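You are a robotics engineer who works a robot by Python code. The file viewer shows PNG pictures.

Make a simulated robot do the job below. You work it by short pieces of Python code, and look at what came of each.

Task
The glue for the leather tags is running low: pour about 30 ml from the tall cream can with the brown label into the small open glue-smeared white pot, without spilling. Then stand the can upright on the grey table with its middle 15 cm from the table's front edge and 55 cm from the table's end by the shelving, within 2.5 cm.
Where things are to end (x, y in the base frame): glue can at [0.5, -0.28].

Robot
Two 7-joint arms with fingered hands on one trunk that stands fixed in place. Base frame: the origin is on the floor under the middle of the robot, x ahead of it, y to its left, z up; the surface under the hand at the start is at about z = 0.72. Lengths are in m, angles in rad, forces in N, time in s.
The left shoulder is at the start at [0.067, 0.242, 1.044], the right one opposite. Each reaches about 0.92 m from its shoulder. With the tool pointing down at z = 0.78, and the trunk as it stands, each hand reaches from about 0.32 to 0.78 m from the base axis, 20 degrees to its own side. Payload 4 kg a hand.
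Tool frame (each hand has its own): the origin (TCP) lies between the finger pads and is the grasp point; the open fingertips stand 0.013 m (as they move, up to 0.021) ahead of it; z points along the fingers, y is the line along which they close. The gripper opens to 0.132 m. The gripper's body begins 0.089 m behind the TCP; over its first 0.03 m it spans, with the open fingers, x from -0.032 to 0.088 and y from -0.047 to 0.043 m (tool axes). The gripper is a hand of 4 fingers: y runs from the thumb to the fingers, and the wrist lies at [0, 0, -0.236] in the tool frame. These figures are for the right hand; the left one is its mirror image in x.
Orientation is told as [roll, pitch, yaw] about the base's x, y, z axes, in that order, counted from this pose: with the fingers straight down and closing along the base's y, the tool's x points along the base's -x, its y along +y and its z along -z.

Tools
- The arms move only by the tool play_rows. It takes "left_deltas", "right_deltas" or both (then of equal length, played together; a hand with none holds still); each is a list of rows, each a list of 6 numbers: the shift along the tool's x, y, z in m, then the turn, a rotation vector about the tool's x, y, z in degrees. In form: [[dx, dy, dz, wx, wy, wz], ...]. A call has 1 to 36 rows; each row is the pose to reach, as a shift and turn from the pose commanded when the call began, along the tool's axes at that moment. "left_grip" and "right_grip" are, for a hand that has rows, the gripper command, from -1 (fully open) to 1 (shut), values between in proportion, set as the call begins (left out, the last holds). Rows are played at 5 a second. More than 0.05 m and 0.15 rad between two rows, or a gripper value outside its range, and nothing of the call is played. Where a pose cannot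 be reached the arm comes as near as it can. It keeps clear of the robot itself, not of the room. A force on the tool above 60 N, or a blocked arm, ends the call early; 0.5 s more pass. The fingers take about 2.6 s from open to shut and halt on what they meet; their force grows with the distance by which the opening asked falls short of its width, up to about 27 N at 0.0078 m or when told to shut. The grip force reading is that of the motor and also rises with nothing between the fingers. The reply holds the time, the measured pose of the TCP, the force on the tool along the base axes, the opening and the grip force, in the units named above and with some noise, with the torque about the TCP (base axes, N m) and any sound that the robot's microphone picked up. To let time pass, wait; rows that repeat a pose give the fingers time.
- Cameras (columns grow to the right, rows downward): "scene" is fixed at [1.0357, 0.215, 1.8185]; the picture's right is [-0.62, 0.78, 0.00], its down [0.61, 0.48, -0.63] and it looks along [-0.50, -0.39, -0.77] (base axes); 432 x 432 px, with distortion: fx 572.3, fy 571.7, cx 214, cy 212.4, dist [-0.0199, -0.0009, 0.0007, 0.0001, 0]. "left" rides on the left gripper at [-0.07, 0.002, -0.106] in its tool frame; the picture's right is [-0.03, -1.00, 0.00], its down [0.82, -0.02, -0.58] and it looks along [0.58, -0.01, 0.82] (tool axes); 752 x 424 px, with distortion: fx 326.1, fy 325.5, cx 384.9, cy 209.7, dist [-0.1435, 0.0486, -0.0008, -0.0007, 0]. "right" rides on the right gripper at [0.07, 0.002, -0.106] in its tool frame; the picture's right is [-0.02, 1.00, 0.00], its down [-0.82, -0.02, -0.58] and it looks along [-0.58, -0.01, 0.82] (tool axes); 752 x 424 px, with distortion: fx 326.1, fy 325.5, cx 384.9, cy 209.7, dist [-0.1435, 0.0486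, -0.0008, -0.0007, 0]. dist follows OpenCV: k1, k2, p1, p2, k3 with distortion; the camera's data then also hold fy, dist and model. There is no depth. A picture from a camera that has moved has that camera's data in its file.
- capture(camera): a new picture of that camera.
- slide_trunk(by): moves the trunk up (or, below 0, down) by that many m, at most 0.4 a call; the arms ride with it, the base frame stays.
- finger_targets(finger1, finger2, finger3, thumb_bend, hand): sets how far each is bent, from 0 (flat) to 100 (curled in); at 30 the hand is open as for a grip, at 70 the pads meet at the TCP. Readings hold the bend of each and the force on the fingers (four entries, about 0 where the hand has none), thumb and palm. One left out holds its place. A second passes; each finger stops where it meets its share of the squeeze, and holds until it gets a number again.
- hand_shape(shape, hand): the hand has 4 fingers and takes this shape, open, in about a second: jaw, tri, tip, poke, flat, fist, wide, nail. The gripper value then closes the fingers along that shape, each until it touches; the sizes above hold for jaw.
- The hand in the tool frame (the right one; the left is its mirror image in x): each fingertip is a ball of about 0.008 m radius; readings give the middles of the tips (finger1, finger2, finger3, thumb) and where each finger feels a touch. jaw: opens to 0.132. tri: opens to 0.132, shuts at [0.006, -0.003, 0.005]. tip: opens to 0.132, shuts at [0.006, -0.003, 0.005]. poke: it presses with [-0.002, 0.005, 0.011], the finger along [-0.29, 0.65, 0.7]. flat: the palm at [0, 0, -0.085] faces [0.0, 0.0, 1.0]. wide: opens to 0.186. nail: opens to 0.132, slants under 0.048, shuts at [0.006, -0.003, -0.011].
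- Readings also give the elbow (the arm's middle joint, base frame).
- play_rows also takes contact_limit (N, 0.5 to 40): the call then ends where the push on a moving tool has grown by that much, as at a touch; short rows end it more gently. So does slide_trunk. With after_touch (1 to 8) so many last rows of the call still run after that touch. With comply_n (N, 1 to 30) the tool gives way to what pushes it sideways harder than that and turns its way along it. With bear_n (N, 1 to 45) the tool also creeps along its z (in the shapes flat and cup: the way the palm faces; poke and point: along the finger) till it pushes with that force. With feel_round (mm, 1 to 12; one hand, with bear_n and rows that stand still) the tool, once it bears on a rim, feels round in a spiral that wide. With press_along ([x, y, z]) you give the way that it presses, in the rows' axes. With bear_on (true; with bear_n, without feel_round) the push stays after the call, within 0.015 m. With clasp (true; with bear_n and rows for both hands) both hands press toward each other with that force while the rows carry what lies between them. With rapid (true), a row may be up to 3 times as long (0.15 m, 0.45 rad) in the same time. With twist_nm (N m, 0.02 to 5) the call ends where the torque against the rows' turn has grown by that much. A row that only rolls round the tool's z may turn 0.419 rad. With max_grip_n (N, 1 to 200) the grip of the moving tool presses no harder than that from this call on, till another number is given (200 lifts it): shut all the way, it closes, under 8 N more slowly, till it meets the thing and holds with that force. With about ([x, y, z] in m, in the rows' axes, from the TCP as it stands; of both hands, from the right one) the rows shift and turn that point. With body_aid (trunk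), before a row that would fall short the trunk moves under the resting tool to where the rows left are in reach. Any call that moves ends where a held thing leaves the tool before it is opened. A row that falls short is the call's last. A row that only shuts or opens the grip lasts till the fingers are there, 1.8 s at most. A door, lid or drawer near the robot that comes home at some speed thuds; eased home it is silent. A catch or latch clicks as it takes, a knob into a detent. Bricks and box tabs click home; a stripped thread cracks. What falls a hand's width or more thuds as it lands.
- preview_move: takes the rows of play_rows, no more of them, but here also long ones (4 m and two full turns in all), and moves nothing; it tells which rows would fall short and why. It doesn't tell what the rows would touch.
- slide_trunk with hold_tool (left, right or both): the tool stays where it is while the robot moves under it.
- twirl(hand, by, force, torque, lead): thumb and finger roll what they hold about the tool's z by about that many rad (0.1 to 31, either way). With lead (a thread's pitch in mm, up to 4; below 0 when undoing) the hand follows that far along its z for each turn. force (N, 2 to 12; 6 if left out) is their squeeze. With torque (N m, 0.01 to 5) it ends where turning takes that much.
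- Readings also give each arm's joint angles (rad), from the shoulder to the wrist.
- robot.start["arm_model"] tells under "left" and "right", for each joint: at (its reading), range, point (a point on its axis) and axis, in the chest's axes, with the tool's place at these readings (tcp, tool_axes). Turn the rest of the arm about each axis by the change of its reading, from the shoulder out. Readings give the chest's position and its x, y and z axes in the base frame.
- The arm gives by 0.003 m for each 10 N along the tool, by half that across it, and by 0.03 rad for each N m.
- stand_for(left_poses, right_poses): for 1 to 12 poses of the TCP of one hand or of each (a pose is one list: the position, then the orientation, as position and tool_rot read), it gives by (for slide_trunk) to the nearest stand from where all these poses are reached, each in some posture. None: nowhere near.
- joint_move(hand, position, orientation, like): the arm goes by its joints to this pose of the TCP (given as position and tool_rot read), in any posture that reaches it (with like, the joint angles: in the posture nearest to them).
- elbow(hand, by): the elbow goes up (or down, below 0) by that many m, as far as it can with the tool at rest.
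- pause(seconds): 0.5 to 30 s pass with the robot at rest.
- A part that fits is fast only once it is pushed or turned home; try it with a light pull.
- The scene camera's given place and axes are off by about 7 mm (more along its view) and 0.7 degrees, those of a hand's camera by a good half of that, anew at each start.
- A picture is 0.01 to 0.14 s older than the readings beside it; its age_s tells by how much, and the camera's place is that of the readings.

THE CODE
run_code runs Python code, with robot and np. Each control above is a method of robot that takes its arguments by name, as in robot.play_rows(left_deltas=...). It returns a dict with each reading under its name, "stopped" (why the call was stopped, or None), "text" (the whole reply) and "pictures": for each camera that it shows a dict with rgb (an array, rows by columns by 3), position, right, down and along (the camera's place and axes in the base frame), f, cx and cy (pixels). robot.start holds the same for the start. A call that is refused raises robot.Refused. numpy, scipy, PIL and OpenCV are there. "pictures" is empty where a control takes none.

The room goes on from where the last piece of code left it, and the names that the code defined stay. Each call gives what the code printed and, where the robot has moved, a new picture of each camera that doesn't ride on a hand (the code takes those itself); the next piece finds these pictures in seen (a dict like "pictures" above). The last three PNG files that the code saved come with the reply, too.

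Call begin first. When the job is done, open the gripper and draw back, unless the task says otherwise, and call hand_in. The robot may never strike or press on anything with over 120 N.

Request:
begin()

```text
The code runs in /workdir/runs/start0.
time: 0.0
left_position: [0.4698, -0.0141, 1.068]
left_tool_rot: [-0.002, 0.0, 0.002]
left_ft_force: [-0.3, 0.1, -0.2]
left_ft_torque: [0.0, -0.01, -0.02]
left_finger_gap: 0.1318
left_gripper_force: 0.1
left_shape: jaw
left_bend: [30.0, 30.0, 30.0, 30.0]
left_finger forces: [0.0, 0.1, 0.1, 0.0, 0.0, 0.1]
left_fingertips: [[-0.0181, 0.0738, 0.0053], [0.0185, 0.0738, 0.0047], [0.0181, -0.0744, 0.0049], [-0.018, -0.0732, 0.0053]]
left_joint angles: [2.046, 0.14, -1.194, 1.464, -1.302, 2.007, -0.129]
left_elbow: [0.4035, 0.2634, 1.1585]
right_position: [0.4207, -0.4971, 1.0685]
right_tool_rot: [-0.002, 0.0, 0.001]
right_ft_force: [0.2, 0.0, -0.6]
right_ft_torque: [-0.02, -0.01, 0.03]
right_finger_gap: 0.1319
right_gripper_force: 0.0
right_shape: jaw
right_bend: [30.0, 30.0, 30.0, 30.0]
right_finger forces: [0.0, 0.0, 0.1, 0.0, 0.0, 0.1]
right_fingertips: [[0.018, 0.0738, 0.0048], [-0.0179, 0.0747, 0.0051], [-0.0178, -0.0742, 0.0055], [0.0183, -0.0743, 0.0055]]
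right_joint angles: [2.904, 1.278, -2.225, 1.641, -1.232, 2.009, 1.906]
right_elbow: [0.1356, -0.5766, 1.1496]
trunk travel left (down, up): [-0.273, 0.483]
chest position: [0.0482, 0.0083, 1.0506]
chest axes: [[0.9832, -0.0011, -0.1823], [-0.0002, 1.0, -0.0073], [0.1823, 0.0072, 0.9832]]
at 0 s; pictures: scene
```

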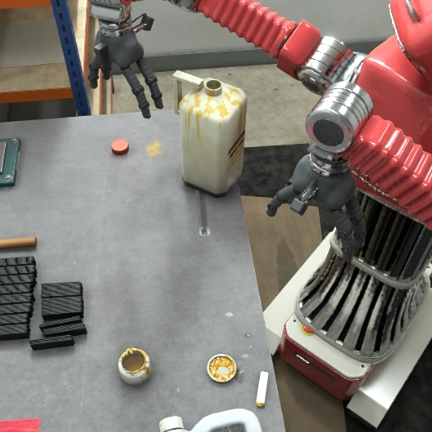

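```python
from PIL import Image
import cv2, json
print({k:v for k,v in robot.start.items() if k not in ('pictures','text')})
def save(p,name,scale=1):
    im=Image.fromarray(p['rgb'])
    if scale!=1: im=im.resize((int(im.width*scale),int(im.height*scale)),Image.LANCZOS)
    im.save(name)
P={}
for c in ['scene','left','right']:
    r=robot.capture(camera=c)
    p=r['pictures'][c]
    P[c]=p
    print(c,{k:v for k,v in p.items() if k!='rgb'})
    save(p,c+'.png',2.5 if c=='scene' else 1.5)
```

```text
{'stopped': None, 'time': 0.0, 'left_position': [0.4698, -0.0141, 1.068], 'left_tool_rot': [-0.002, 0.0, 0.002], 'left_ft_force': [-0.3, 0.1, -0.2], 'left_ft_torque': [0.0, -0.01, -0.02], 'left_finger_gap': 0.1318, 'left_gripper_force': 0.1, 'left_shape': 'jaw', 'left_bend': [30.0, 30.0, 30.0, 30.0], 'left_finger forces': [0.0, 0.1, 0.1, 0.0, 0.0, 0.1], 'left_fingertips': [[-0.0181, 0.0738, 0.0053], [0.0185, 0.0738, 0.0047], [0.0181, -0.0744, 0.0049], [-0.018, -0.0732, 0.0053]], 'left_joint angles': [2.046, 0.14, -1.194, 1.464, -1.302, 2.007, -0.129], 'left_elbow': [0.4035, 0.2634, 1.1585], 'right_position': [0.4207, -0.4971, 1.0685], 'right_tool_rot': [-0.002, 0.0, 0.001], 'right_ft_force': [0.2, 0.0, -0.6], 'right_ft_torque': [-0.02, -0.01, 0.03], 'right_finger_gap': 0.1319, 'right_gripper_force': 0.0, 'right_shape': 'jaw', 'right_bend': [30.0, 30.0, 30.0, 30.0], 'right_finger forces': [0.0, 0.0, 0.1, 0.0, 0.0, 0.1], 'right_fingertips': [[0.018, 0.0738, 0.0048], [-0.0179, 0.0747, 0.0051], [-0.0178, -0.0742, 0.0055], [0.0183, -0.0743, 0.0055]], 'right_joint angles': [2.904, 1.278, -2.225, 1.641, -1.232, 2.009, 1.906], 'right_elbow': [0.1356, -0.5766, 1.1496], 'trunk travel left (down, up)': [-0.273, 0.483], 'chest position': [0.0482, 0.0083, 1.0506], 'chest axes': [[0.9832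, -0.0011, -0.1823], [-0.0002, 1.0, -0.0073], [0.1823, 0.0072, 0.9832]], 'arm_model': {'left': {'at': [2.04605, 0.1391, -1.19381, 1.46468, -1.30132, 2.008, -0.12985], 'range': [[-1.15192, 2.96706], [-0.40143, 2.56563], [-2.56563, 2.56563], [0.03491, 2.51327], [-2.86234, 2.86234], [-2.00713, 2.00713], [-3.00197, 3.00197]], 'point': [[0.0193, 0.1628, -0.0018], [0.0193, 0.2348, -0.0013], [0.1126, 0.2492, 0.047], [0.3288, 0.2545, 0.1713], [0.3602, 0.1673, 0.2285], [0.3692, -0.0333, 0.323], [0.3792, -0.0326, 0.2689]], 'axis': [[0.0013, -1.0, -0.0072], [-0.4584, -0.007, 0.8887], [-0.88, -0.1365, -0.4549], [0.472, -0.3581, -0.8056], [-0.0405, 0.904, -0.4256], [0.9745, 0.1298, 0.1829], [-0.1827, -0.0137, 0.9831]], 'slides': [False, False, False, False, False, False, False], 'tcp': [0.4124, -0.0301, 0.0906], 'tool_axes': [[-0.9832, -0.0003, -0.1827], [-0.0028, 0.9999, 0.0134], [0.1827, 0.0137, -0.9831]]}, 'right': {'at': [2.90388, 1.27723, -2.22512, 1.64096, -1.23255, 2.00905, 1.9066], 'range': [[-1.15192, 2.96706], [-0.40143, 2.56563], [-2.56563, 2.56563], [0.03491, 2.51327], [-2.86234, 2.86234], [-2.00713, 2.00713], [-3.00197, 3.00197]], 'point': [[0.0198, -0.178, -0.0042], [0.0199, -0.25, -0.0047], [0.0272, -0.3517, 0.0244], [0.0681, -0.5822, 0.1107], [0.1515, -0.5806, 0.1807], [0.3208, -0.5156, 0.3086], [0.3308, -0.5148, 0.2545]], 'axis': [[0.0013, -1.0, -0.0072], [0.9721, 0.003, -0.2345], [0.0691, -0.9591, 0.2744], [-0.635, 0.1698, 0.7536], [0.7627, 0.293, 0.5766], [-0.3266, 0.944, -0.0476], [0.1819, 0.0133, -0.9832]], 'slides': [False, False, False, False, False, False, False], 'tcp': [0.3638, -0.5124, 0.0762], 'tool_axes': [[-0.9833, -0.0003, -0.1819], [-0.0027, 0.9999, 0.0131], [0.1819, 0.0133, -0.9832]]}}}
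scene {'position': array([1.0357, 0.215 , 1.8185]), 'right': array([-0.6208,  0.784 ,  0.    ]), 'down': array([ 0.6065,  0.4802, -0.6337]), 'along': array([-0.4968, -0.3934, -0.7736]), 'f': 572.3, 'cx': 214.0, 'cy': 212.4, 'fy': 571.7, 'dist': array([-0.0199, -0.0009,  0.0007,  0.0001,  0.    ]), 'model': 'radial', 'age_s': 0.019}
left {'position': array([ 0.5405, -0.0124,  1.1726]), 'right': array([ 0.0253, -0.9997,  0.0015]), 'down': array([-0.8152, -0.0197,  0.5789]), 'along': array([-0.5787, -0.0159, -0.8154]), 'f': 326.1, 'cx': 384.9, 'cy': 209.7, 'fy': 325.5, 'dist': array([-0.1435,  0.0486, -0.0008, -0.0007,  0.    ]), 'model': 'radial', 'age_s': 0.037}
right {'position': array([ 0.3513, -0.4952,  1.1761]), 'right': array([ 0.0236,  0.9997, -0.0026]), 'down': array([ 0.8168, -0.0177,  0.5765]), 'along': array([ 0.5763, -0.0157, -0.8171]), 'f': 326.1, 'cx': 384.9, 'cy': 209.7, 'fy': 325.5, 'dist': array([-0.1435,  0.0486, -0.0008, -0.0007,  0.    ]), 'model': 'radial', 'age_s': 0.027}
at 0 s; pictures: scene.png, left.png, right.png
```

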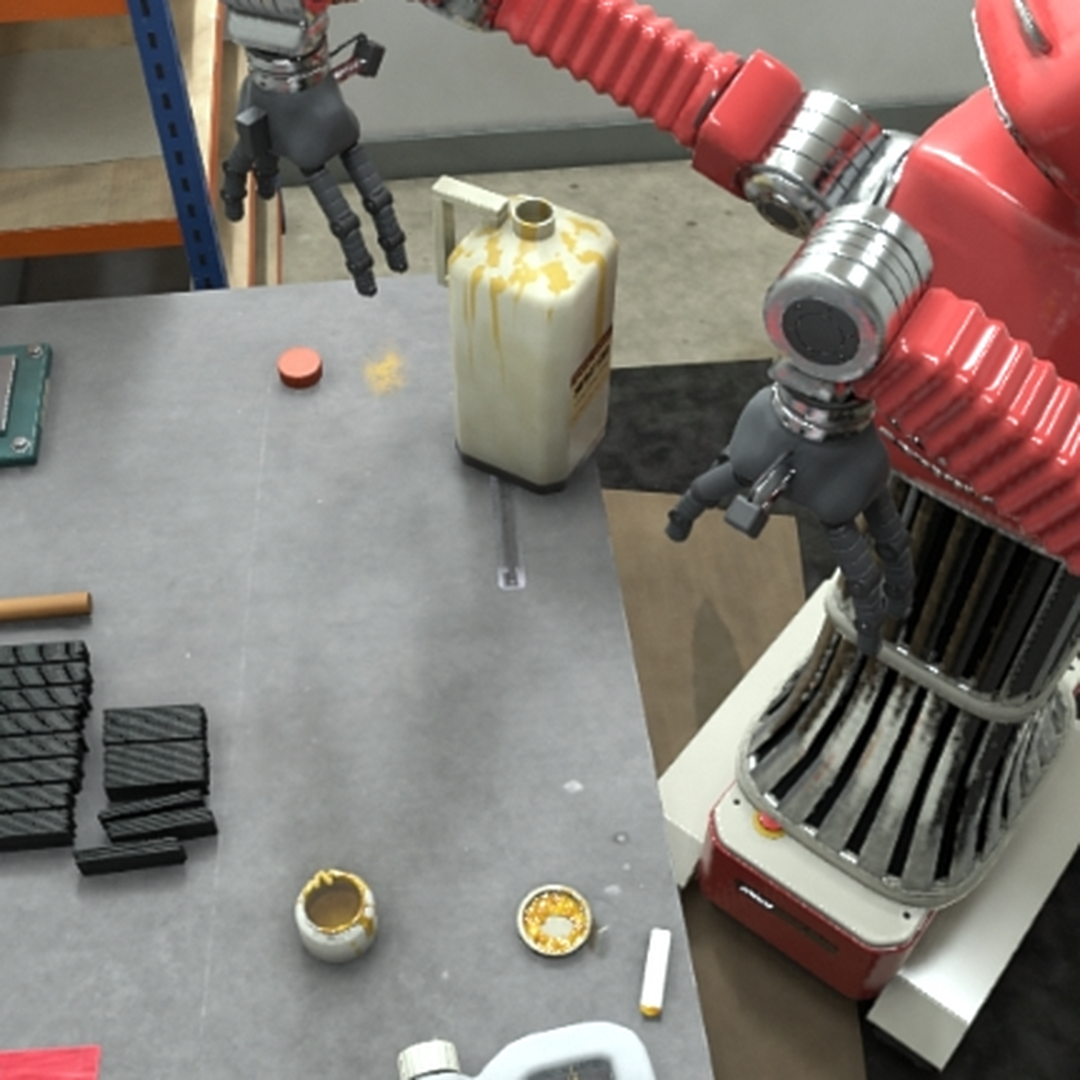

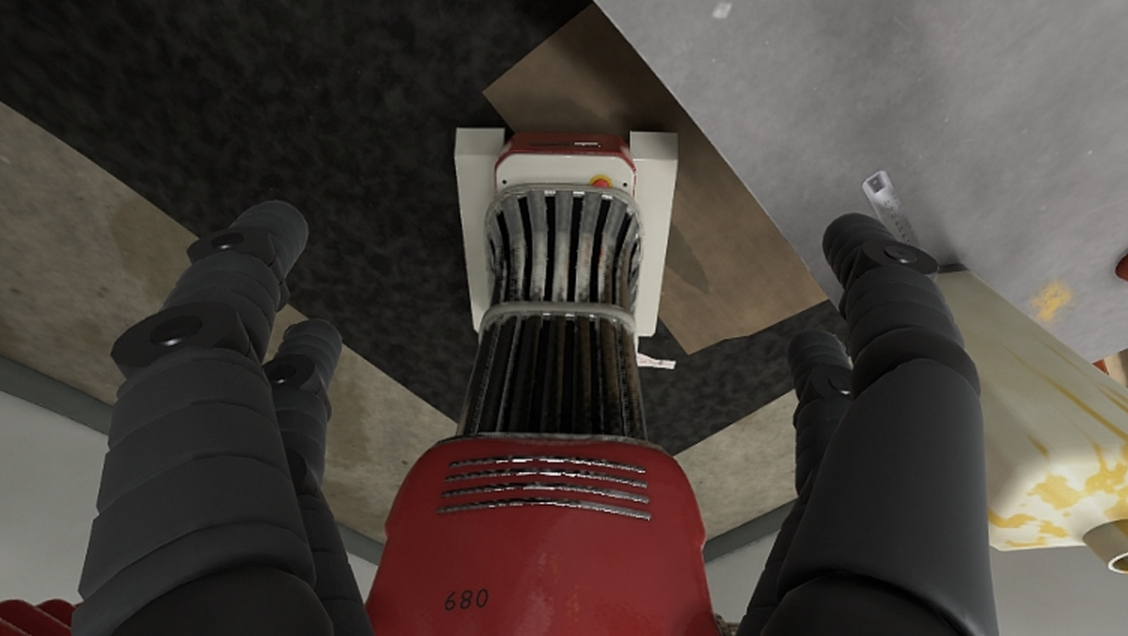

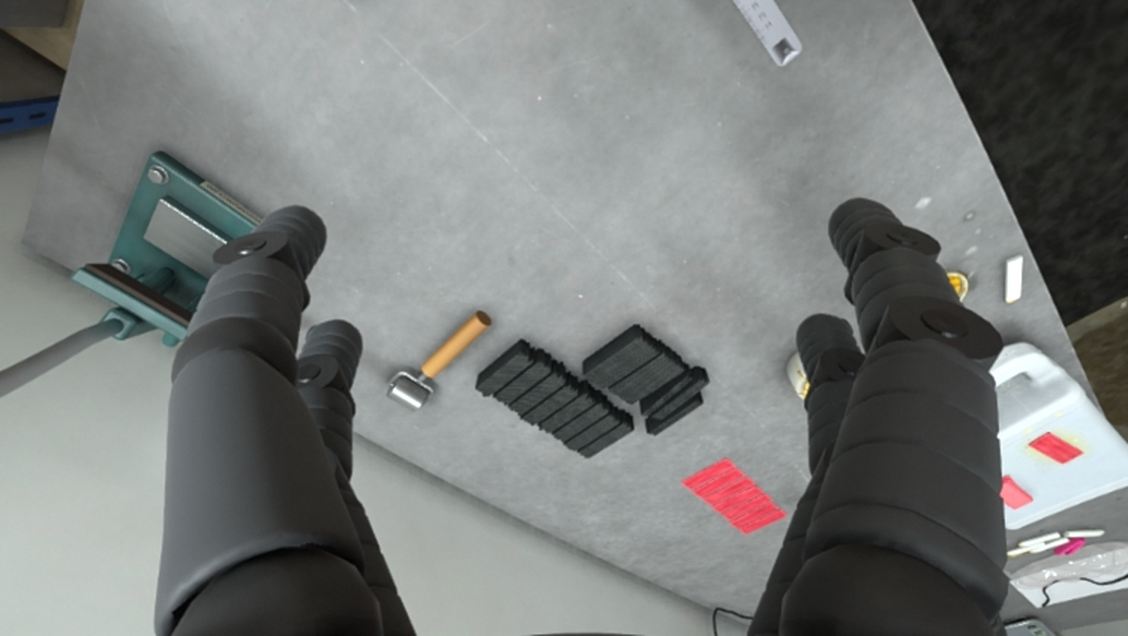

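```python
from scipy.spatial.transform import Rotation as Rot
def ray(p,u,v):
    K=np.array([[p['f'],0,p['cx']],[0,p['fy'],p['cy']],[0,0,1]])
    n=cv2.undistortPointsIter(np.array([[[u,v]]],float),K,np.array(p['dist']),None,None,(cv2.TERM_CRITERIA_COUNT|cv2.TERM_CRITERIA_EPS,100,1e-9))[0,0]
    d=n[0]*p['right']+n[1]*p['down']+p['along']
    return np.array(p['position']),d/np.linalg.norm(d)
def onz(p,u,v,z=0.72):
    o,d=ray(p,u,v); return o+d*(z-o[2])/d[2]
def proj(p,X):
    X=np.atleast_2d(np.array(X,float))-p['position']
    c=np.stack([X@p['right'],X@p['down'],X@p['along']],1)
    K=np.array([[p['f'],0,p['cx']],[0,p['fy'],p['cy']],[0,0,1]])
    return cv2.projectPoints(c,np.zeros(3),np.zeros(3),K,np.array(p['dist']))[0][:,0]
def tri(obs):
    A=np.zeros((3,3));b=np.zeros(3)
    rs=[ray(*o) for o in obs]
    for o,d in rs:
        M=np.eye(3)-np.outer(d,d);A+=M;b+=M@o
    X=np.linalg.solve(A,b)
    return X,[round(float(np.linalg.norm(np.cross(X-o,d))),4) for o,d in rs]
def crop(p,box,name,scale=4):
    im=Image.fromarray(p['rgb']).crop(box); im=im.resize((im.width*scale,im.height*scale),Image.BICUBIC); im.save(name)
np.set_printoptions(precision=4,suppress=True)
S=P['scene']
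for n,(u,v) in dict(pot=(337,935),canbl=(458,458),canb=(548,493),canbr=(605,438),edge1=(603,490),edge2=(712,1075),end1=(0,306),end2=(430,276),cap=(300,372),lid=(555,922)).items():
    print(n,onz(S,u/2.5,v/2.5))
print(proj(S,[0.5,-0.28,0.72])*2.5)
print(tri([(S,534/2.5,210/2.5),(P['left'],1125/1.5,560/1.5)]))
print(tri([(S,512/2.5,580/2.5),(P['left'],877/1.5,182/1.5),(P['right'],785/1.5,50/1.5)]))
crop(S,(160,55,270,210),'a.png',7)
crop(S,(105,335,165,395),'b.png',12)
```

```text
pot [ 0.7601 -0.2071  0.72  ]
canbl [ 0.303  -0.4669  0.72  ]
canb [ 0.2829 -0.3643  0.72  ]
canbr [ 0.1857 -0.3644  0.72  ]
edge1 [ 0.2451 -0.3229  0.72  ]
edge2 [0.6653 0.0928 0.72  ]
end1 [ 0.4489 -1.0306  0.72  ]
end2 [ 0.105  -0.6778  0.72  ]
cap [ 0.3134 -0.6847  0.72  ]
lid [ 0.642  -0.0761  0.72  ]
[[474.4044 676.5948]]
(array([ 0.2212, -0.4252,  1.0128]), [0.0055, 0.0055])
(array([ 0.3939, -0.3187,  0.7237]), [0.0024, 0.0042, 0.0026])
at 0 s; pictures: a.png, b.png
```

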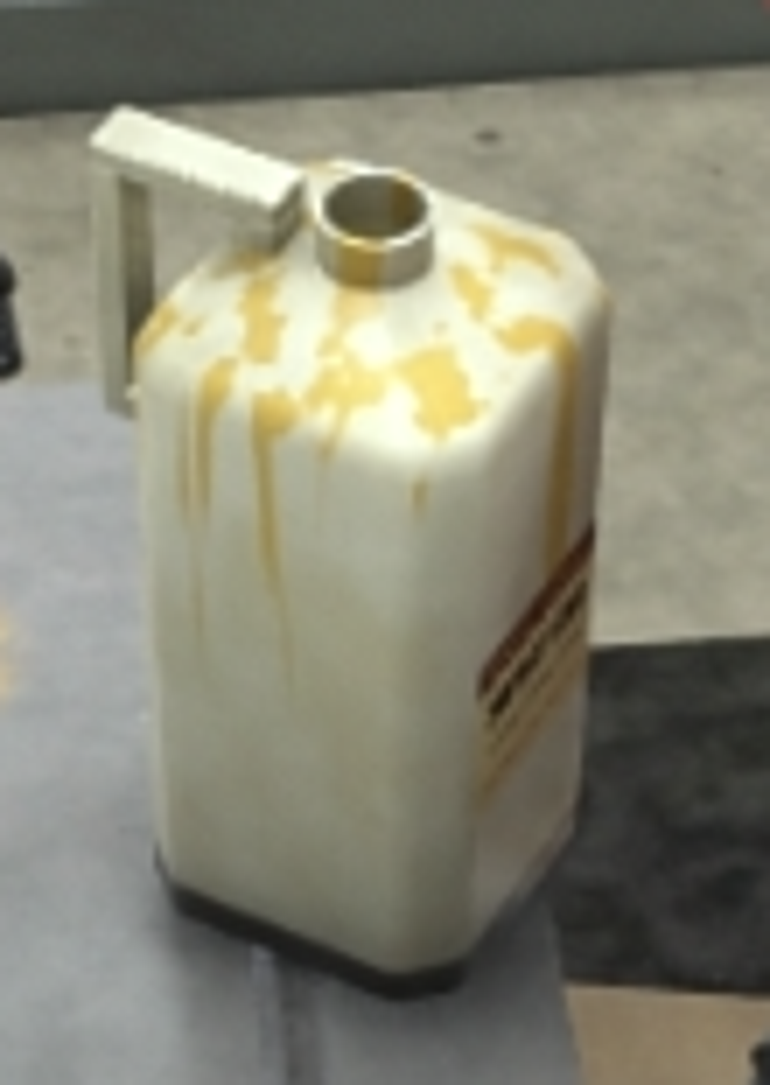

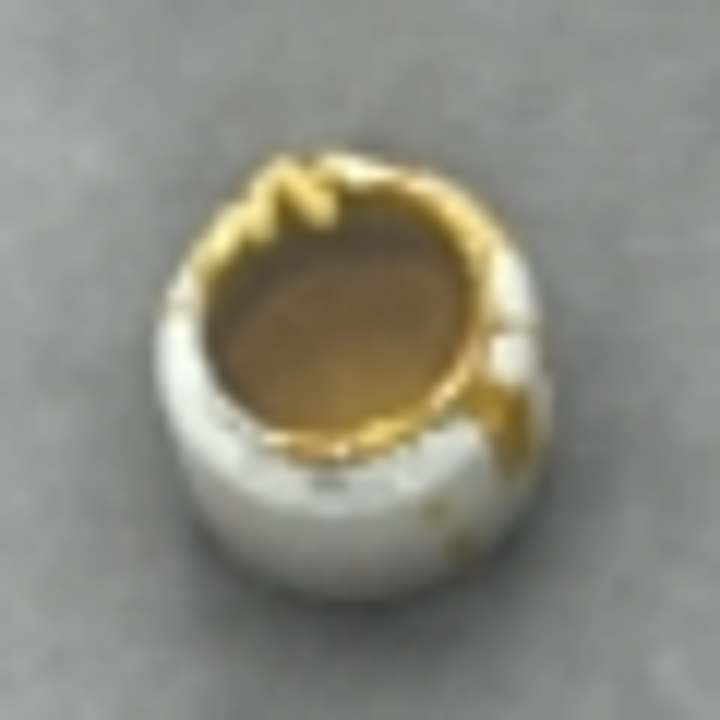

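```python
R0=np.diag([-1.,1,-1])
def rpy2R(r): return Rot.from_euler('xyz',r).as_matrix()@R0
def R2rpy(R): return Rot.from_matrix(R@R0.T).as_euler('xyz')
last={}
def upd(r):
    global last
    last=r; return r
def pose(h,r=None):
    r=r or last
    return np.array(r[h+'_position']),rpy2R(r[h+'_tool_rot'])
def brief(r,hs=('left','right')):
    print('t',r['time'],'stopped',r['stopped'])
    for h in hs:
        print(h,r[h+'_position'],r[h+'_tool_rot'],'F',r[h+'_ft_force'],'T',r[h+'_ft_torque'],'gap',r[h+'_finger_gap'],'gf',r[h+'_gripper_force'],'q',r[h+'_joint angles'],'elb',r[h+'_elbow'])
def delta(p0,Ra,p,R):
    return list(map(float,Ra.T@(p-p0)))+list(map(float,np.degrees(Rot.from_matrix(Ra.T@R).as_rotvec())))
def interp(p0,Ra,p,R,ds=0.03,da=0.1,n=None):
    rv=Rot.from_matrix(Ra.T@R).as_rotvec()
    if n is None: n=max(1,int(np.ceil(max(np.linalg.norm(p-p0)/ds,np.linalg.norm(rv)/da))))
    return [(p0+(p-p0)*k/n,Ra@Rot.from_rotvec(rv*k/n).as_matrix()) for k in range(1,n+1)]
def prev(h,poses):
    p0,Ra=pose(h)
    r=robot.preview_move(**{h+'_deltas':[delta(p0,Ra,p,R) for p,R in poses]})
    return r['text']
def play(h,poses,**kw):
    r=None
    for i in range(0,len(poses),36):
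        p0,Ra=pose(h)
        r=upd(robot.play_rows(**{h+'_deltas':[delta(p0,Ra,p,R) for p,R in poses[i:i+36]]},**kw))
        if r['stopped']: print('STOP',r['stopped']);break
    return r
def move(h,p,R=None,ds=0.03,da=0.1,**kw):
    p0,Ra=pose(h)
    if R is None: R=Ra
    return play(h,interp(p0,Ra,np.array(p,float),R,ds,da),**kw)
def cap(c,name=None,scale=1.5):
    p=robot.capture(camera=c)['pictures'][c]
    if name: save(p,name,scale)
    return p
for i in range(3):
    r=upd(robot.pause(seconds=2)); print(r['left_ft_force'],r['right_ft_force'],r['right_ft_torque'])
print(r['text'])
print(prev('left',[(np.array([0.45,-0.10,1.10]),rpy2R([0,0,0.9]))]))
print(prev('right',[(np.array([0.40,-0.65,1.10]),rpy2R([0,0,2.0]))]))
```

```text
[-0.6, 0.8, -0.1] [0.4, 0.5, 0.3] [-0.01, -0.04, -0.02]
[-0.3, -1.0, 0.7] [-0.2, 0.1, -0.4] [0.01, -0.01, 0.01]
[-0.1, -0.4, -0.1] [0.6, -0.7, 0.9] [-0.01, -0.02, 0.03]
time: 6.0
left_position: [0.4695, -0.0145, 1.0681]
left_tool_rot: [-0.002, 0.001, 0.002]
left_ft_force: [-0.1, -0.4, -0.1]
left_mean force: [-0.25, 0.17, -0.01]
left_ft_torque: [-0.03, 0.0, -0.02]
left_finger_gap: 0.1318
left_gripper_force: 0.0
left_shape: jaw
left_bend: [30.0, 30.0, 30.0, 30.0]
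left_finger forces: [0.1, 0.0, 0.0, 0.0, 0.0, 0.0]
left_fingertips: [[-0.0181, 0.0738, 0.0053], [0.0185, 0.0738, 0.0047], [0.0181, -0.0744, 0.0049], [-0.018, -0.0732, 0.0053]]
left_joint angles: [2.046, 0.14, -1.194, 1.464, -1.3, 2.007, -0.129]
left_elbow: [0.4035, 0.2634, 1.1585]
right_position: [0.4207, -0.4973, 1.0686]
right_tool_rot: [-0.002, 0.0, 0.001]
right_ft_force: [0.6, -0.7, 0.9]
right_mean force: [0.1, 0.13, -0.05]
right_ft_torque: [-0.01, -0.02, 0.03]
right_finger_gap: 0.1319
right_gripper_force: 0.1
right_shape: jaw
right_bend: [30.0, 30.0, 30.0, 30.0]
right_finger forces: [0.1, 0.0, 0.0, 0.0, 0.1, 0.0]
right_fingertips: [[0.018, 0.0738, 0.0048], [-0.0179, 0.0747, 0.0051], [-0.0178, -0.0742, 0.0055], [0.0183, -0.0743, 0.0055]]
right_joint angles: [2.902, 1.276, -2.225, 1.641, -1.232, 2.009, 1.906]
right_elbow: [0.1374, -0.5729, 1.1525]
trunk travel left (down, up): [-0.273, 0.483]
chest position: [0.0482, 0.0082, 1.0506]
chest axes: [[0.9832, -0.0012, -0.1823], [-0.0001, 1.0, -0.0073], [0.1823, 0.0072, 0.9832]]
every row is in reach
left fingertips at the last pose, as now bent (base frame): [[0.404, -0.041, 1.093], [0.381, -0.069, 1.093], [0.497, -0.161, 1.093], [0.52, -0.133, 1.093]]
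right hand would fall short: row 1 (row 1: joint 1, 6 at its end (1 is at the shoulder); short by 0.142 m and 1.798 rad; another posture of the arm reaches the last pose; with body_aid the robot looks for a place from which the rows are in reach)
right fingertips at the last pose, as now bent (base frame): [[0.339, -0.698, 1.094], [0.324, -0.665, 1.094], [0.459, -0.604, 1.094], [0.474, -0.636, 1.094]]
at 6 s; pictures: scene
```

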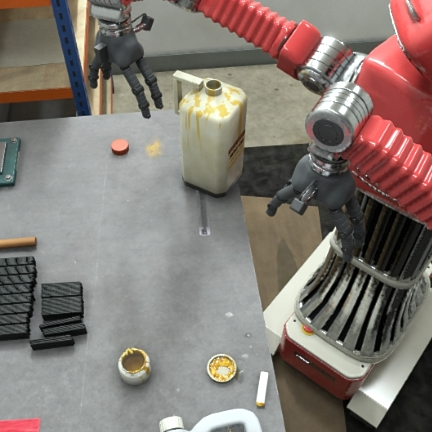

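```python
r=move('left',[0.45,-0.10,1.10],rpy2R([0,0,0.95])); brief(r,['left'])
L1=cap('left','l1.png')
r=move('left',[0.47,-0.22,1.10],rpy2R([0,0,0.7])); brief(r,['left'])
L2=cap('left','l2.png')
```

```text
t 9.2 stopped None
left [0.45, -0.1006, 1.0978] [0.0, -0.003, 0.95] F [0.7, -0.8, 0.8] T [0.0, 0.01, 0.01] gap 0.1318 gf 0.0 q [2.365, -0.058, -1.522, 1.211, -0.997, 1.789, 0.724] elb [0.3523, 0.189, 1.2468]
t 10.3 stopped None
left [0.4612, -0.1632, 1.0982] [-0.002, -0.002, 0.819] F [-0.6, -0.6, -0.5] T [0.03, 0.02, 0.0] gap 0.1318 gf 0.1 q [2.354, -0.274, -1.513, 0.902, -1.04, 1.834, 0.511] elb [0.3381, 0.1169, 1.2341]
at 10 s; pictures: scene, l1.png, l2.png
```

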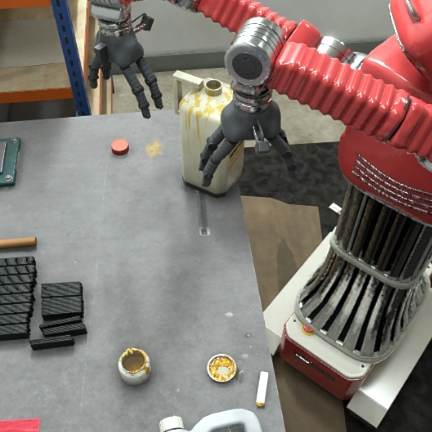

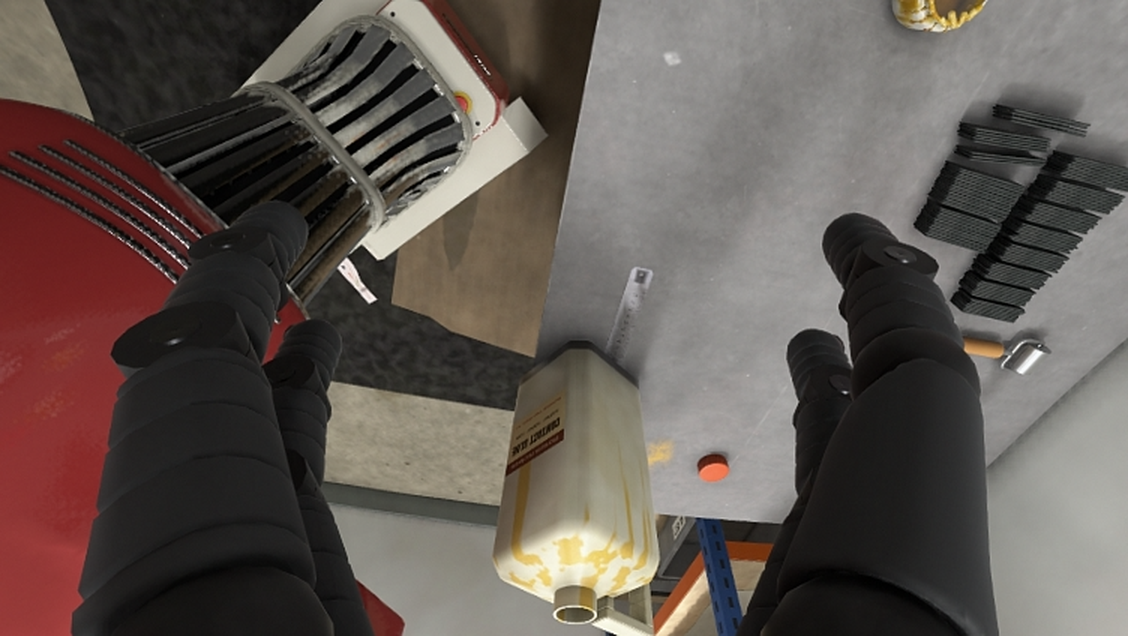

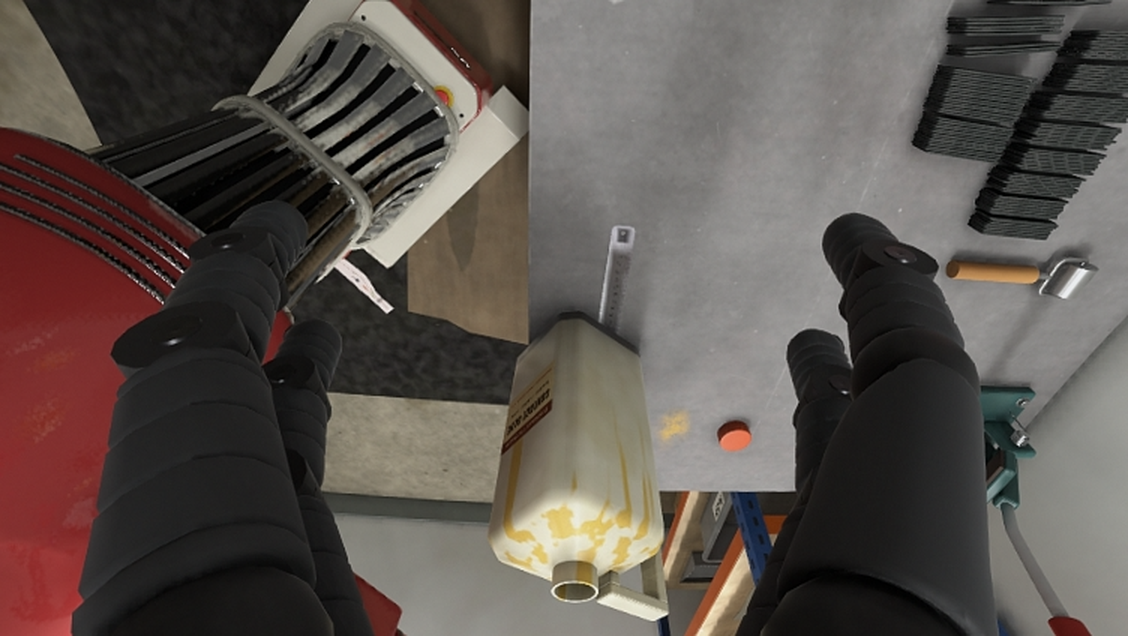

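```python
print(last['text'])
crop(L1,(310,215,460,424),'a.png',5)
crop(L2,(310,195,460,424),'b.png',5)
```

```text
time: 10.3
left_position: [0.4612, -0.1632, 1.0982]
left_tool_rot: [-0.002, -0.002, 0.819]
left_ft_force: [-0.6, -0.6, -0.5]
left_ft_torque: [0.03, 0.02, 0.0]
left_finger_gap: 0.1318
left_gripper_force: 0.1
left_shape: jaw
left_bend: [30.0, 30.0, 30.0, 30.0]
left_finger forces: [0.0, 0.1, 0.0, 0.1, 0.1, 0.0]
left_fingertips: [[-0.0181, 0.0738, 0.0053], [0.0185, 0.0738, 0.0047], [0.0181, -0.0744, 0.0049], [-0.018, -0.0732, 0.0053]]
left_joint angles: [2.354, -0.274, -1.513, 0.902, -1.04, 1.834, 0.511]
left_elbow: [0.3381, 0.1169, 1.2341]
left hand out of reach, approached as far as the arm can: row 3 (row 3: the arm would meet the robot's body; short by 0.01 m and 0.017 rad)
right_position: [0.4207, -0.4976, 1.0684]
right_tool_rot: [-0.002, 0.0, 0.001]
right_ft_force: [0.8, 0.9, -0.5]
right_ft_torque: [0.0, 0.03, -0.01]
right_finger_gap: 0.1319
right_gripper_force: 0.0
right_shape: jaw
right_bend: [30.0, 30.0, 30.0, 30.0]
right_finger forces: [0.1, 0.0, 0.1, 0.0, 0.0, 0.1]
right_fingertips: [[0.018, 0.0738, 0.0048], [-0.0179, 0.0747, 0.0051], [-0.0178, -0.0742, 0.0055], [0.0183, -0.0743, 0.0055]]
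right_joint angles: [2.902, 1.276, -2.225, 1.641, -1.232, 2.009, 1.906]
right_elbow: [0.1374, -0.5729, 1.1525]
left joints allow a turn about the tool's z of: [0.0, -2.618]
trunk travel left (down, up): [-0.273, 0.483]
chest position: [0.0482, 0.0079, 1.0507]
chest axes: [[0.9833, -0.0013, -0.1822], [0.0, 1.0, -0.0069], [0.1822, 0.0068, 0.9832]]
at 10 s; pictures: a.png, b.png
```

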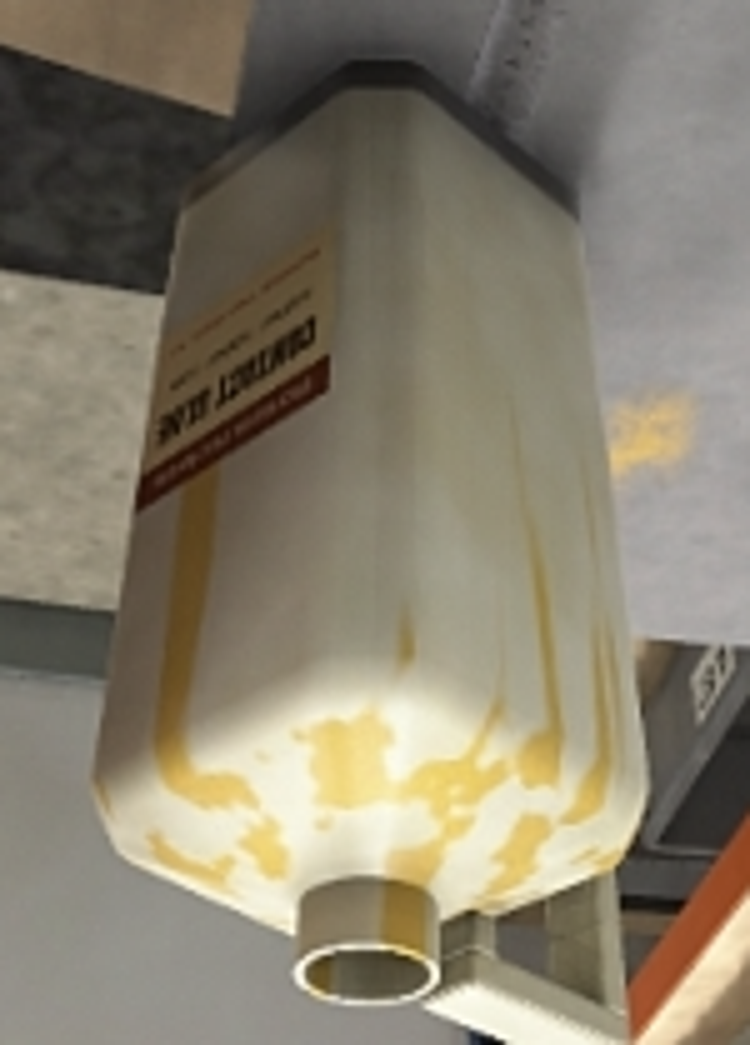

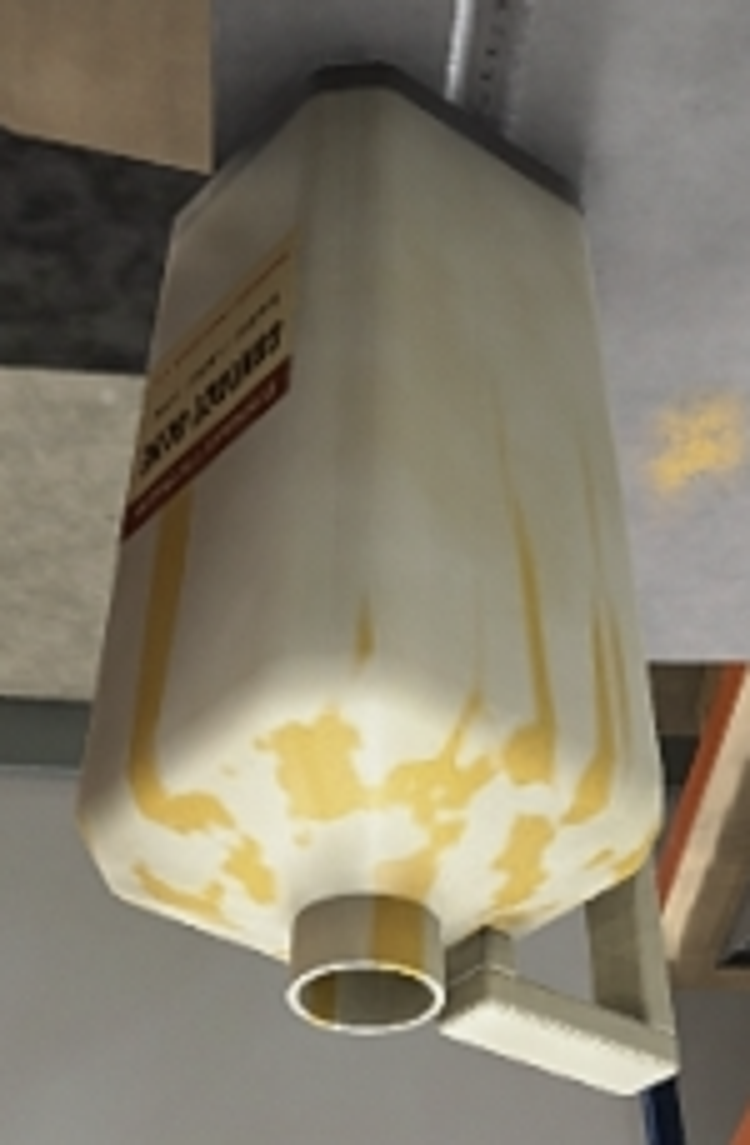

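```python
a=lambda u,v:(L1,310+u/5-.5,215+v/5-.5)
b=lambda u,v:(L2,310+u/5-.5,195+v/5-.5)
s=lambda u,v:(S,160+u/7-.5,55+v/7-.5)
print('mouth',tri([a(367,973),b(366,997),s(375,205)]), tri([a(367,973),b(366,997)]))
print('h near corner +x',tri([b(632,1094),s(93,143)]))
print('h far corner',tri([b(678,1071),s(124,105)]))
print('h inner',tri([a(424,1003),b(442,1031),s(273,212)]))
for n,o in dict(a1=a(347,62),a2=a(413,62),a3=a(578,205),a4=a(187,190),b1=b(318,70),b2=b(385,63),b3=b(582,197),b4=b(178,210),s1=s(385,998),s2=s(455,990),s3=s(180,912),s4=s(157,870),s5=s(575,843)).items():
    print(n,onz(*o,0.72),onz(*o,0.724))
print('mouth dia',np.linalg.norm(onz(*b(287,997),1.012)-onz(*b(446,997),1.012)),np.linalg.norm(onz(*b(300,997),1.012)-onz(*b(435,997),1.012)))
```

```text
mouth (array([ 0.2275, -0.4241,  1.0164]), [0.0016, 0.0025, 0.0033]) (array([ 0.2367, -0.4099,  1.0243]), [0.0005, 0.0005])
h near corner +x (array([ 0.2482, -0.5201,  1.0133]), [0.0092, 0.0092])
h far corner (array([ 0.2521, -0.5165,  1.0192]), [0.0056, 0.0056])
h inner (array([ 0.2354, -0.4498,  1.0153]), [0.0071, 0.0068, 0.0138])
a1 [ 0.265  -0.3517  0.72  ] [ 0.2669 -0.3492  0.724 ]
a2 [ 0.2856 -0.3657  0.72  ] [ 0.2873 -0.363   0.724 ]
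a3 [ 0.3003 -0.4652  0.72  ] [ 0.3018 -0.4617  0.724 ]
a4 [ 0.1742 -0.3697  0.72  ] [ 0.1768 -0.367   0.724 ]
b1 [ 0.2658 -0.3491  0.72  ] [ 0.2678 -0.3471  0.724 ]
b2 [ 0.286  -0.3629  0.72  ] [ 0.2879 -0.3609  0.724 ]
b3 [ 0.3011 -0.4606  0.72  ] [ 0.3028 -0.4577  0.724 ]
b4 [ 0.1801 -0.3618  0.72  ] [ 0.1828 -0.3597  0.724 ]
s1 [ 0.29   -0.3739  0.72  ] [ 0.2927 -0.3717  0.724 ]
s2 [ 0.2712 -0.3563  0.72  ] [ 0.274  -0.3542  0.724 ]
s3 [ 0.304  -0.4593  0.72  ] [ 0.3067 -0.4568  0.724 ]
s4 [ 0.2932 -0.4796  0.72  ] [ 0.2959 -0.4771  0.724 ]
s5 [ 0.1855 -0.3657  0.72  ] [ 0.1886 -0.3636  0.724 ]
mouth dia 0.04147663442491782 0.035210485426196994
at 10 s; pictures: none, as the robot has not moved
```

```python
from scipy.optimize import least_squares
AM=robot.start['arm_model']
def chest(r=None):
    r=r or last
    return np.array(r['chest position']),np.array(r['chest axes']).T
def fk(h,q,ch=None,pts=False):
    m=AM[h]; cp,cR=ch or chest()
    R=np.eye(3);t=np.zeros(3);PP=[]
    for i in range(7):
        pt=np.array(m['point'][i]);ax=np.array(m['axis'][i]);ax=ax/np.linalg.norm(ax)
        PP.append(cp+cR@(R@pt+t))
        Ri=Rot.from_rotvec(ax*(q[i]-m['at'][i])).as_matrix()
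        t=t+R@(pt-Ri@pt);R=R@Ri
    p=cp+cR@(R@np.array(m['tcp'])+t); RR=cR@R@np.array(m['tool_axes']).T
    return (p,RR,PP) if pts else (p,RR)
for h in ('left','right'):
    p,R=fk(h,last[h+'_joint angles']);print(p,R2rpy(R),last[h+'_position'],last[h+'_tool_rot'])
def ik(h,p,R,q0,ch=None,w=0.01,margin=0.03):
    rg=np.array(AM[h]['range']);lo=rg[:,0]+margin;hi=rg[:,1]-margin
    q0=np.clip(q0,lo+1e-6,hi-1e-6)
    def f(q):
        pp,RR=fk(h,q,ch)
        return np.r_[(pp-p)*5,Rot.from_matrix(RR@R.T).as_rotvec(),w*(q-q0)]
    s=least_squares(f,q0,bounds=(lo,hi),max_nfev=60)
    return s.x,np.linalg.norm(s.fun[:6])
def side(psi,roll=0,pitch=0,h='right'):
    # tool z heading psi, pitched down by pitch, camera on top; roll>0 tips the top toward the left of the heading
    z=np.array([np.cos(psi)*np.cos(pitch),np.sin(psi)*np.cos(pitch),-np.sin(pitch)])
    up=np.array([np.cos(psi)*np.sin(pitch),np.sin(psi)*np.sin(pitch),np.cos(pitch)])
    x=up if h=='right' else -up
    R=np.stack([x,np.cross(z,x),z],1)
    return Rot.from_rotvec(-roll*np.array([np.cos(psi),np.sin(psi),0])).as_matrix()@R
rng=np.random.default_rng(0)
def sols(h,p,R,ch=None,n=10):
    rg=np.array(AM[h]['range']);out=[]
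    for i in range(n):
        q,e=ik(h,np.array(p),R,rng.uniform(rg[:,0],rg[:,1]),ch,w=0.001)
        if e<0.01: out.append(q)
    return out
cp,cR=chest()
for dz in (0,0.12):
  ch=(cp+[0,0,dz],cR)
  for nm,p,R in [('pre',[0.12,-0.44,0.83],side(0.157)),('grasp',[0.215,-0.425,0.83],side(0.157))]:
    print(dz,nm)
    for q in sols('right',p,R,ch,8): print('  ',q.round(2),fk('right',q,ch,True)[2][3].round(2))
print('wall',onz(S,300/2.5,185/2.5,0),onz(S,900/2.5,130/2.5,0))
for z in (0.86,0.88,0.90): print(z,onz(*s(118,415),z))
```

```text
[ 0.4595 -0.1703  1.0954] [ 0.0034 -0.0058  0.8184] [0.4612, -0.1632, 1.0982] [-0.002, -0.002, 0.819]
[ 0.42   -0.5041  1.0625] [0.0058 0.0022 0.0017] [0.4207, -0.4976, 1.0684] [-0.002, 0.0, 0.001]
0 pre
   [ 0.6   1.87 -2.5   2.2   1.    1.84  1.07] [ 0.01 -0.59  1.11]
   [-0.01 -0.22  2.02  2.2  -1.03  1.98 -2.6 ] [-0.01 -0.19  0.7 ]
   [-0.13 -0.27  1.92  2.2  -1.    1.87 -2.68] [-0.05 -0.18  0.72]
   [-1.12 -0.17  1.04  2.2  -0.44  1.14  2.83] [-0.27 -0.21  0.94]
   [-0.01 -0.22  2.02  2.2  -1.03  1.98 -2.6 ] [-0.01 -0.19  0.7 ]
   [-0.02 -0.23  2.01  2.2  -1.03  1.96 -2.61] [-0.02 -0.19  0.7 ]
   [-0.59 -0.33  1.5   2.2  -0.82  1.48 -2.97] [-0.17 -0.16  0.8 ]
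   [ 0.65  1.9  -2.54  2.2  -2.16 -1.82 -2.05] [ 0.   -0.58  1.12]
0 grasp
   [ 0.25  1.89 -1.93  2.36 -1.94 -1.69 -2.09] [ 0.05 -0.59  1.12]
   [-0.48 -0.31  1.34  2.36  2.09 -1.3   0.29] [-0.14 -0.16  0.77]
   [ 1.48  2.54 -2.51  2.35  0.69  0.89  1.62] [-0.21 -0.46  1.1 ]
   [ 0.24 -0.26  1.92  2.35 -1.28  1.98 -2.57] [ 0.08 -0.18  0.7 ]
   [ 0.24 -0.26  1.92  2.36  1.86 -1.98  0.57] [ 0.08 -0.18  0.7 ]
   [2.94 1.28 1.58 2.36 1.24 1.82 1.  ] [ 0.09 -0.59  1.11]
0.12 pre
   [-0.06 -0.31  1.85  1.9   1.92 -1.98  0.1 ] [-0.02 -0.16  0.83]
   [-0.99 -0.07  0.82  1.9   2.66 -1.18 -0.56] [-0.25 -0.24  1.01]
   [ 0.03  1.45 -1.95  1.9   1.22  1.98  1.  ] [ 0.04 -0.59  1.09]
   [-0.17  1.45 -1.73  1.9   1.2   1.95  1.01] [ 0.04 -0.59  1.1 ]
   [-0.73 -0.25  1.11  1.9   2.36 -1.38 -0.28] [-0.2  -0.18  0.94]
   [-0.85 -0.19  0.98  1.9   2.47 -1.29 -0.39] [-0.23 -0.2   0.97]
0.12 grasp
   [2.28 1.63 2.39 2.04 1.29 1.67 1.03] [ 0.04 -0.59  1.12]
   [-1.12  0.34  0.47  2.04  0.04  0.79  2.08] [-0.24 -0.37  1.05]
   [-0.83 -0.07  0.78  2.04  2.46 -0.96 -0.4 ] [-0.22 -0.24  0.96]
   [ 2.15  1.64  2.54  2.04 -1.86 -1.65 -2.1 ] [ 0.04 -0.59  1.12]
wall [-0.5538 -1.6596  0.    ] [-1.4895 -0.7871  0.    ]
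0.86 [ 0.2266 -0.5469  0.86  ]
0.88 [ 0.2435 -0.531   0.88  ]
0.9 [ 0.2604 -0.5151  0.9   ]
at 10 s; pictures: none, as the robot has not moved
```

```python
al=S['along']/np.linalg.norm(S['along'])
best=[]
q=np.array(last['left_joint angles'])
for ang in range(0,360,45):
  for sg in (1,-1):
    z=np.cos(np.radians(ang))*S['down']+np.sin(np.radians(ang))*S['right']; z-=al*(z@al); z/=np.linalg.norm(z)
    x=sg*al; R=np.stack([x,np.cross(z,x),z],1)
    qq,e=ik('left',np.array([0.68,-0.03,1.2]),R,q)
    if e<0.02: print(ang,sg,qq.round(2),np.linalg.norm(qq-q).round(2),R2rpy(R))
print(proj(S,[0.68,-0.03,1.2]))
```

```text
0 1 [ 2.35 -0.37 -1.64  0.48 -1.97  1.8  -0.26] 1.29 [-0.0001 -0.8845  0.6698]
0 -1 [ 2.34 -0.37 -1.61  0.48 -1.99  1.8   2.88] 2.59 [ 0.0001  0.8845 -2.4718]
225 1 [ 1.33  0.01 -0.22  1.08 -1.05  1.11 -2.11] 3.19 [-2.3562 -0.8845  0.6698]
225 -1 [ 1.47  0.27 -0.77  1.08 -0.39  0.91  0.75] 1.73 [ 2.3562  0.8845 -2.4718]
270 1 [ 1.89  0.61 -1.31  1.68 -2.03  0.38 -0.31] 2.32 [-1.5708 -0.8845  0.6698]
270 -1 [ 1.36  0.2  -0.45  1.68 -2.18  0.99  2.29] 2.85 [ 1.5708  0.8845 -2.4718]
315 1 [ 2.4   0.3  -1.68  1.53 -1.94  1.12  0.13] 1.49 [-0.7854 -0.8845  0.6698]
[[235.8834 256.9487]]
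at 10 s; pictures: none, as the robot has not moved
```

```python
r=move('left',[0.55,-0.03,1.15],rpy2R([0,0,0.67]))
r=move('left',[0.70,-0.05,1.22],rpy2R([-0.7854,-0.8845,0.6698])); brief(r,['left'])
ims=[]
def handview():
    p=cap('scene'); pp,RR=pose('left')
    # rectify to the tool's y-z plane at x=-0.018
    ys=np.arange(-0.13,0.13,0.0005); zs=np.arange(-0.15,0.03,0.0005)
    Y,Z=np.meshgrid(ys,zs)
    X=pp+(-0.018)*RR[:,0]+Y.reshape(-1,1)*RR[:,1]+Z.reshape(-1,1)*RR[:,2]
    uv=proj(p,X).reshape(*Y.shape,2).astype(np.float32)
    im=cv2.remap(p['rgb'],uv[...,0],uv[...,1],cv2.INTER_CUBIC)
    for y in (-0.062,0,0.062): cv2.line(im,(int((y+.13)*2000),0),(int((y+.13)*2000),360),(0,255,0),1)
    for z in np.arange(-0.1,0.021,0.02): cv2.line(im,(0,int((z+.15)*2000)),(520,int((z+.15)*2000)),(0,255,255),1)
    print(last['left_shape'],last['left_finger_gap'],last['left_bend'],last['left_fingertips'])
    return im
ims.append(handview())
upd(robot.hand_shape(shape='wide',hand='left')); ims.append(handview())
upd(robot.play_rows(left_deltas=[[0]*6]*6,left_grip=-0.65)); ims.append(handview())
upd(robot.play_rows(left_deltas=[[0]*6]*6,left_grip=-0.33)); ims.append(handview())
Image.fromarray(np.vstack([np.hstack(ims[:2]),np.hstack(ims[2:])])).save('a.png')
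```

```text
t 14.8 stopped None
left [0.6985, -0.051, 1.2203] [-0.779, -0.89, 0.659] F [0.2, 0.2, 0.3] T [0.02, 0.01, -0.02] gap 0.1318 gf 0.1 q [2.501, 0.166, -1.822, 1.351, -1.782, 1.004, 0.077] elb [0.3336, 0.2696, 1.2785]
jaw 0.1318 [30.0, 30.0, 30.0, 30.0] [[-0.0181, 0.0738, 0.0053], [0.0185, 0.0738, 0.0047], [0.0181, -0.0744, 0.0049], [-0.018, -0.0732, 0.0053]]
wide 0.1856 [3.0, 3.0, 3.0, 0.0] [[-0.0177, 0.1011, -0.0124], [0.0176, 0.1007, -0.012], [0.0178, -0.1006, -0.0124], [-0.0185, -0.1013, -0.014]]
wide 0.1533 [20.0, 20.0, 20.0, 14.0] [[-0.0184, 0.0837, -0.0011], [0.0179, 0.0842, -0.001], [0.0182, -0.0854, -0.0014], [-0.0179, -0.0848, -0.0021]]
wide 0.1236 [33.0, 33.0, 32.0, 33.0] [[-0.0176, 0.07, 0.0051], [0.018, 0.0694, 0.0046], [0.0183, -0.0698, 0.005], [-0.0177, -0.0698, 0.0056]]
at 20 s; pictures: scene, a.png
```

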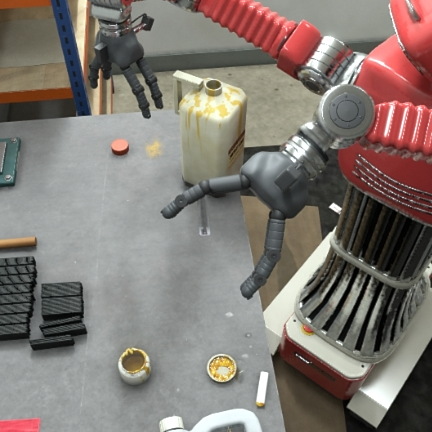

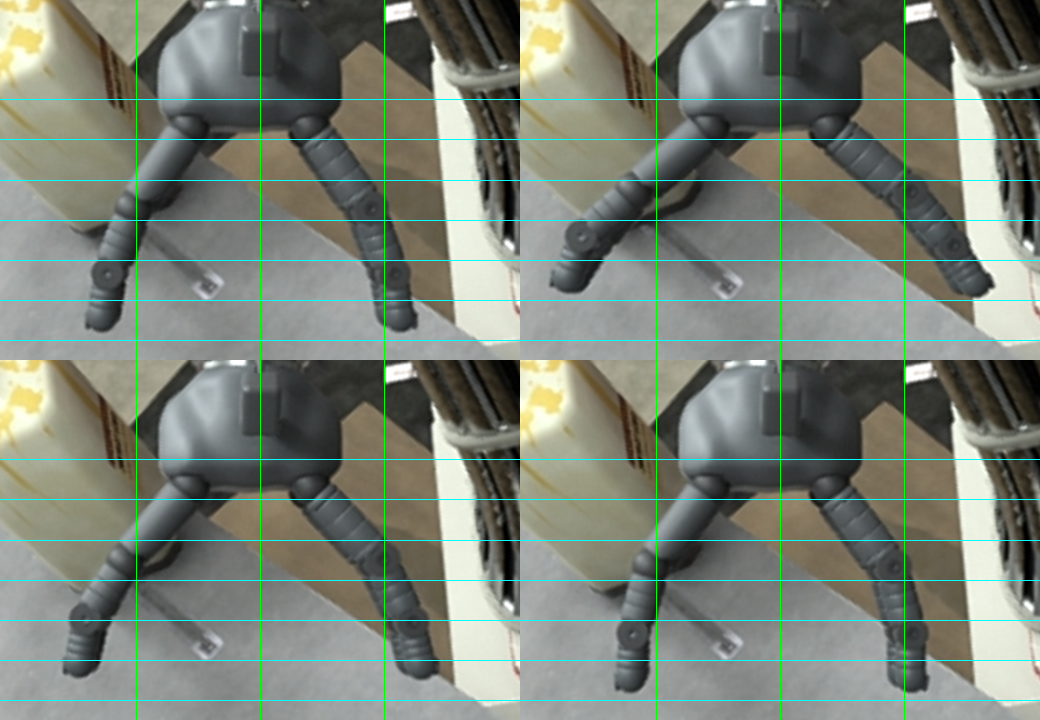

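```python
upd(robot.hand_shape(shape='wide',hand='left'))
upd(robot.play_rows(left_deltas=[[0]*6]*2,left_grip=-1))
pl=cap('left'); p,R=pose('left')
CAM={'left':(R.T@(pl['position']-p),R.T@np.stack([pl['right'],pl['down'],pl['along']],1))}
pr=cap('right'); p,R=pose('right')
CAM['right']=(R.T@(pr['position']-p),R.T@np.stack([pr['right'],pr['down'],pr['along']],1))
print(CAM)
def look(h,tgt,az,el,d,spin=0):
    v=np.array([np.cos(az)*np.cos(el),np.sin(az)*np.cos(el),np.sin(el)])
    c=np.array(tgt)+d*v; al=-v
    rt=np.cross(al,[0,0,1]); rt/=np.linalg.norm(rt); dn=np.cross(al,rt)
    Rc=np.stack([rt,dn,al],1)@Rot.from_rotvec([0,0,spin]).as_matrix()
    R=Rc@Rot.from_matrix(CAM[h][1]).as_matrix().T
    return c-R@CAM[h][0],R
POT=np.array([0.77,-0.19,0.77])
q=np.array(last['left_joint angles'])
for az in (90,120,150):
  for el in (45,65):
    for spin in (0,90,180,270):
        p,R=look('left',POT,np.radians(az),np.radians(el),0.22,np.radians(spin))
        qq,e=ik('left',p,R,q)
        if e<0.02: print(az,el,spin,p.round(3),R[:,2].round(2),qq.round(2),np.linalg.norm(qq-q).round(2))
```

```text
{'left': (array([-0.0697,  0.0024, -0.1054]), array([[-0.0237,  0.8165,  0.577 ],
       [-0.9997, -0.0196, -0.0134],
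       [ 0.0004, -0.577 ,  0.8167]])), 'right': (array([ 0.0693,  0.0018, -0.1077]), array([[-0.0246, -0.8174, -0.5755],
       [ 0.9997, -0.0191, -0.0155],
       [ 0.0017, -0.5757,  0.8176]]))}
90 45 270 [ 0.774 -0.124  0.837] [ 0.58 -0.58 -0.58] [ 1.77  0.1  -1.85  1.05 -1.71  0.41 -0.19] 1.03
90 65 270 [ 0.774 -0.151  0.855] [ 0.58 -0.35 -0.74] [ 1.85 -0.13 -1.85  0.81 -1.66  0.76 -0.38] 1.05
120 45 0 [ 0.738 -0.135  0.839] [ 0.49 -0.85 -0.17] [ 1.56  0.25 -1.76  1.15 -2.44 -0.16 -0.83] 1.88
120 45 270 [ 0.741 -0.131  0.837] [ 0.79 -0.21 -0.58] [ 1.84 -0.03 -1.91  1.24 -2.39  0.91  0.93] 1.27
120 65 0 [ 0.751 -0.159  0.857] [ 0.43 -0.75 -0.5 ] [ 1.58  0.11 -1.47  1.   -1.46  0.52 -1.93] 2.34
120 65 270 [ 0.754 -0.154  0.855] [ 0.67 -0.01 -0.74] [ 1.9  -0.33 -1.99  0.71 -1.82  1.02  0.31] 1.05
150 45 90 [ 0.71  -0.16   0.836] [ 0.21 -0.79 -0.58] [ 1.98 -0.06 -2.42  0.93 -2.78 -0.54 -0.98] 2.32
150 45 270 [ 0.715 -0.154  0.837] [ 0.79  0.21 -0.58] [ 1.73 -0.37 -1.82  0.85 -2.4   1.38  1.12] 1.66
150 65 0 [ 0.738 -0.173  0.857] [ 0.75 -0.43 -0.5 ] [ 1.94 -0.05 -2.08  1.25 -2.45  0.58 -0.04] 1.04
at 22 s; pictures: scene
```

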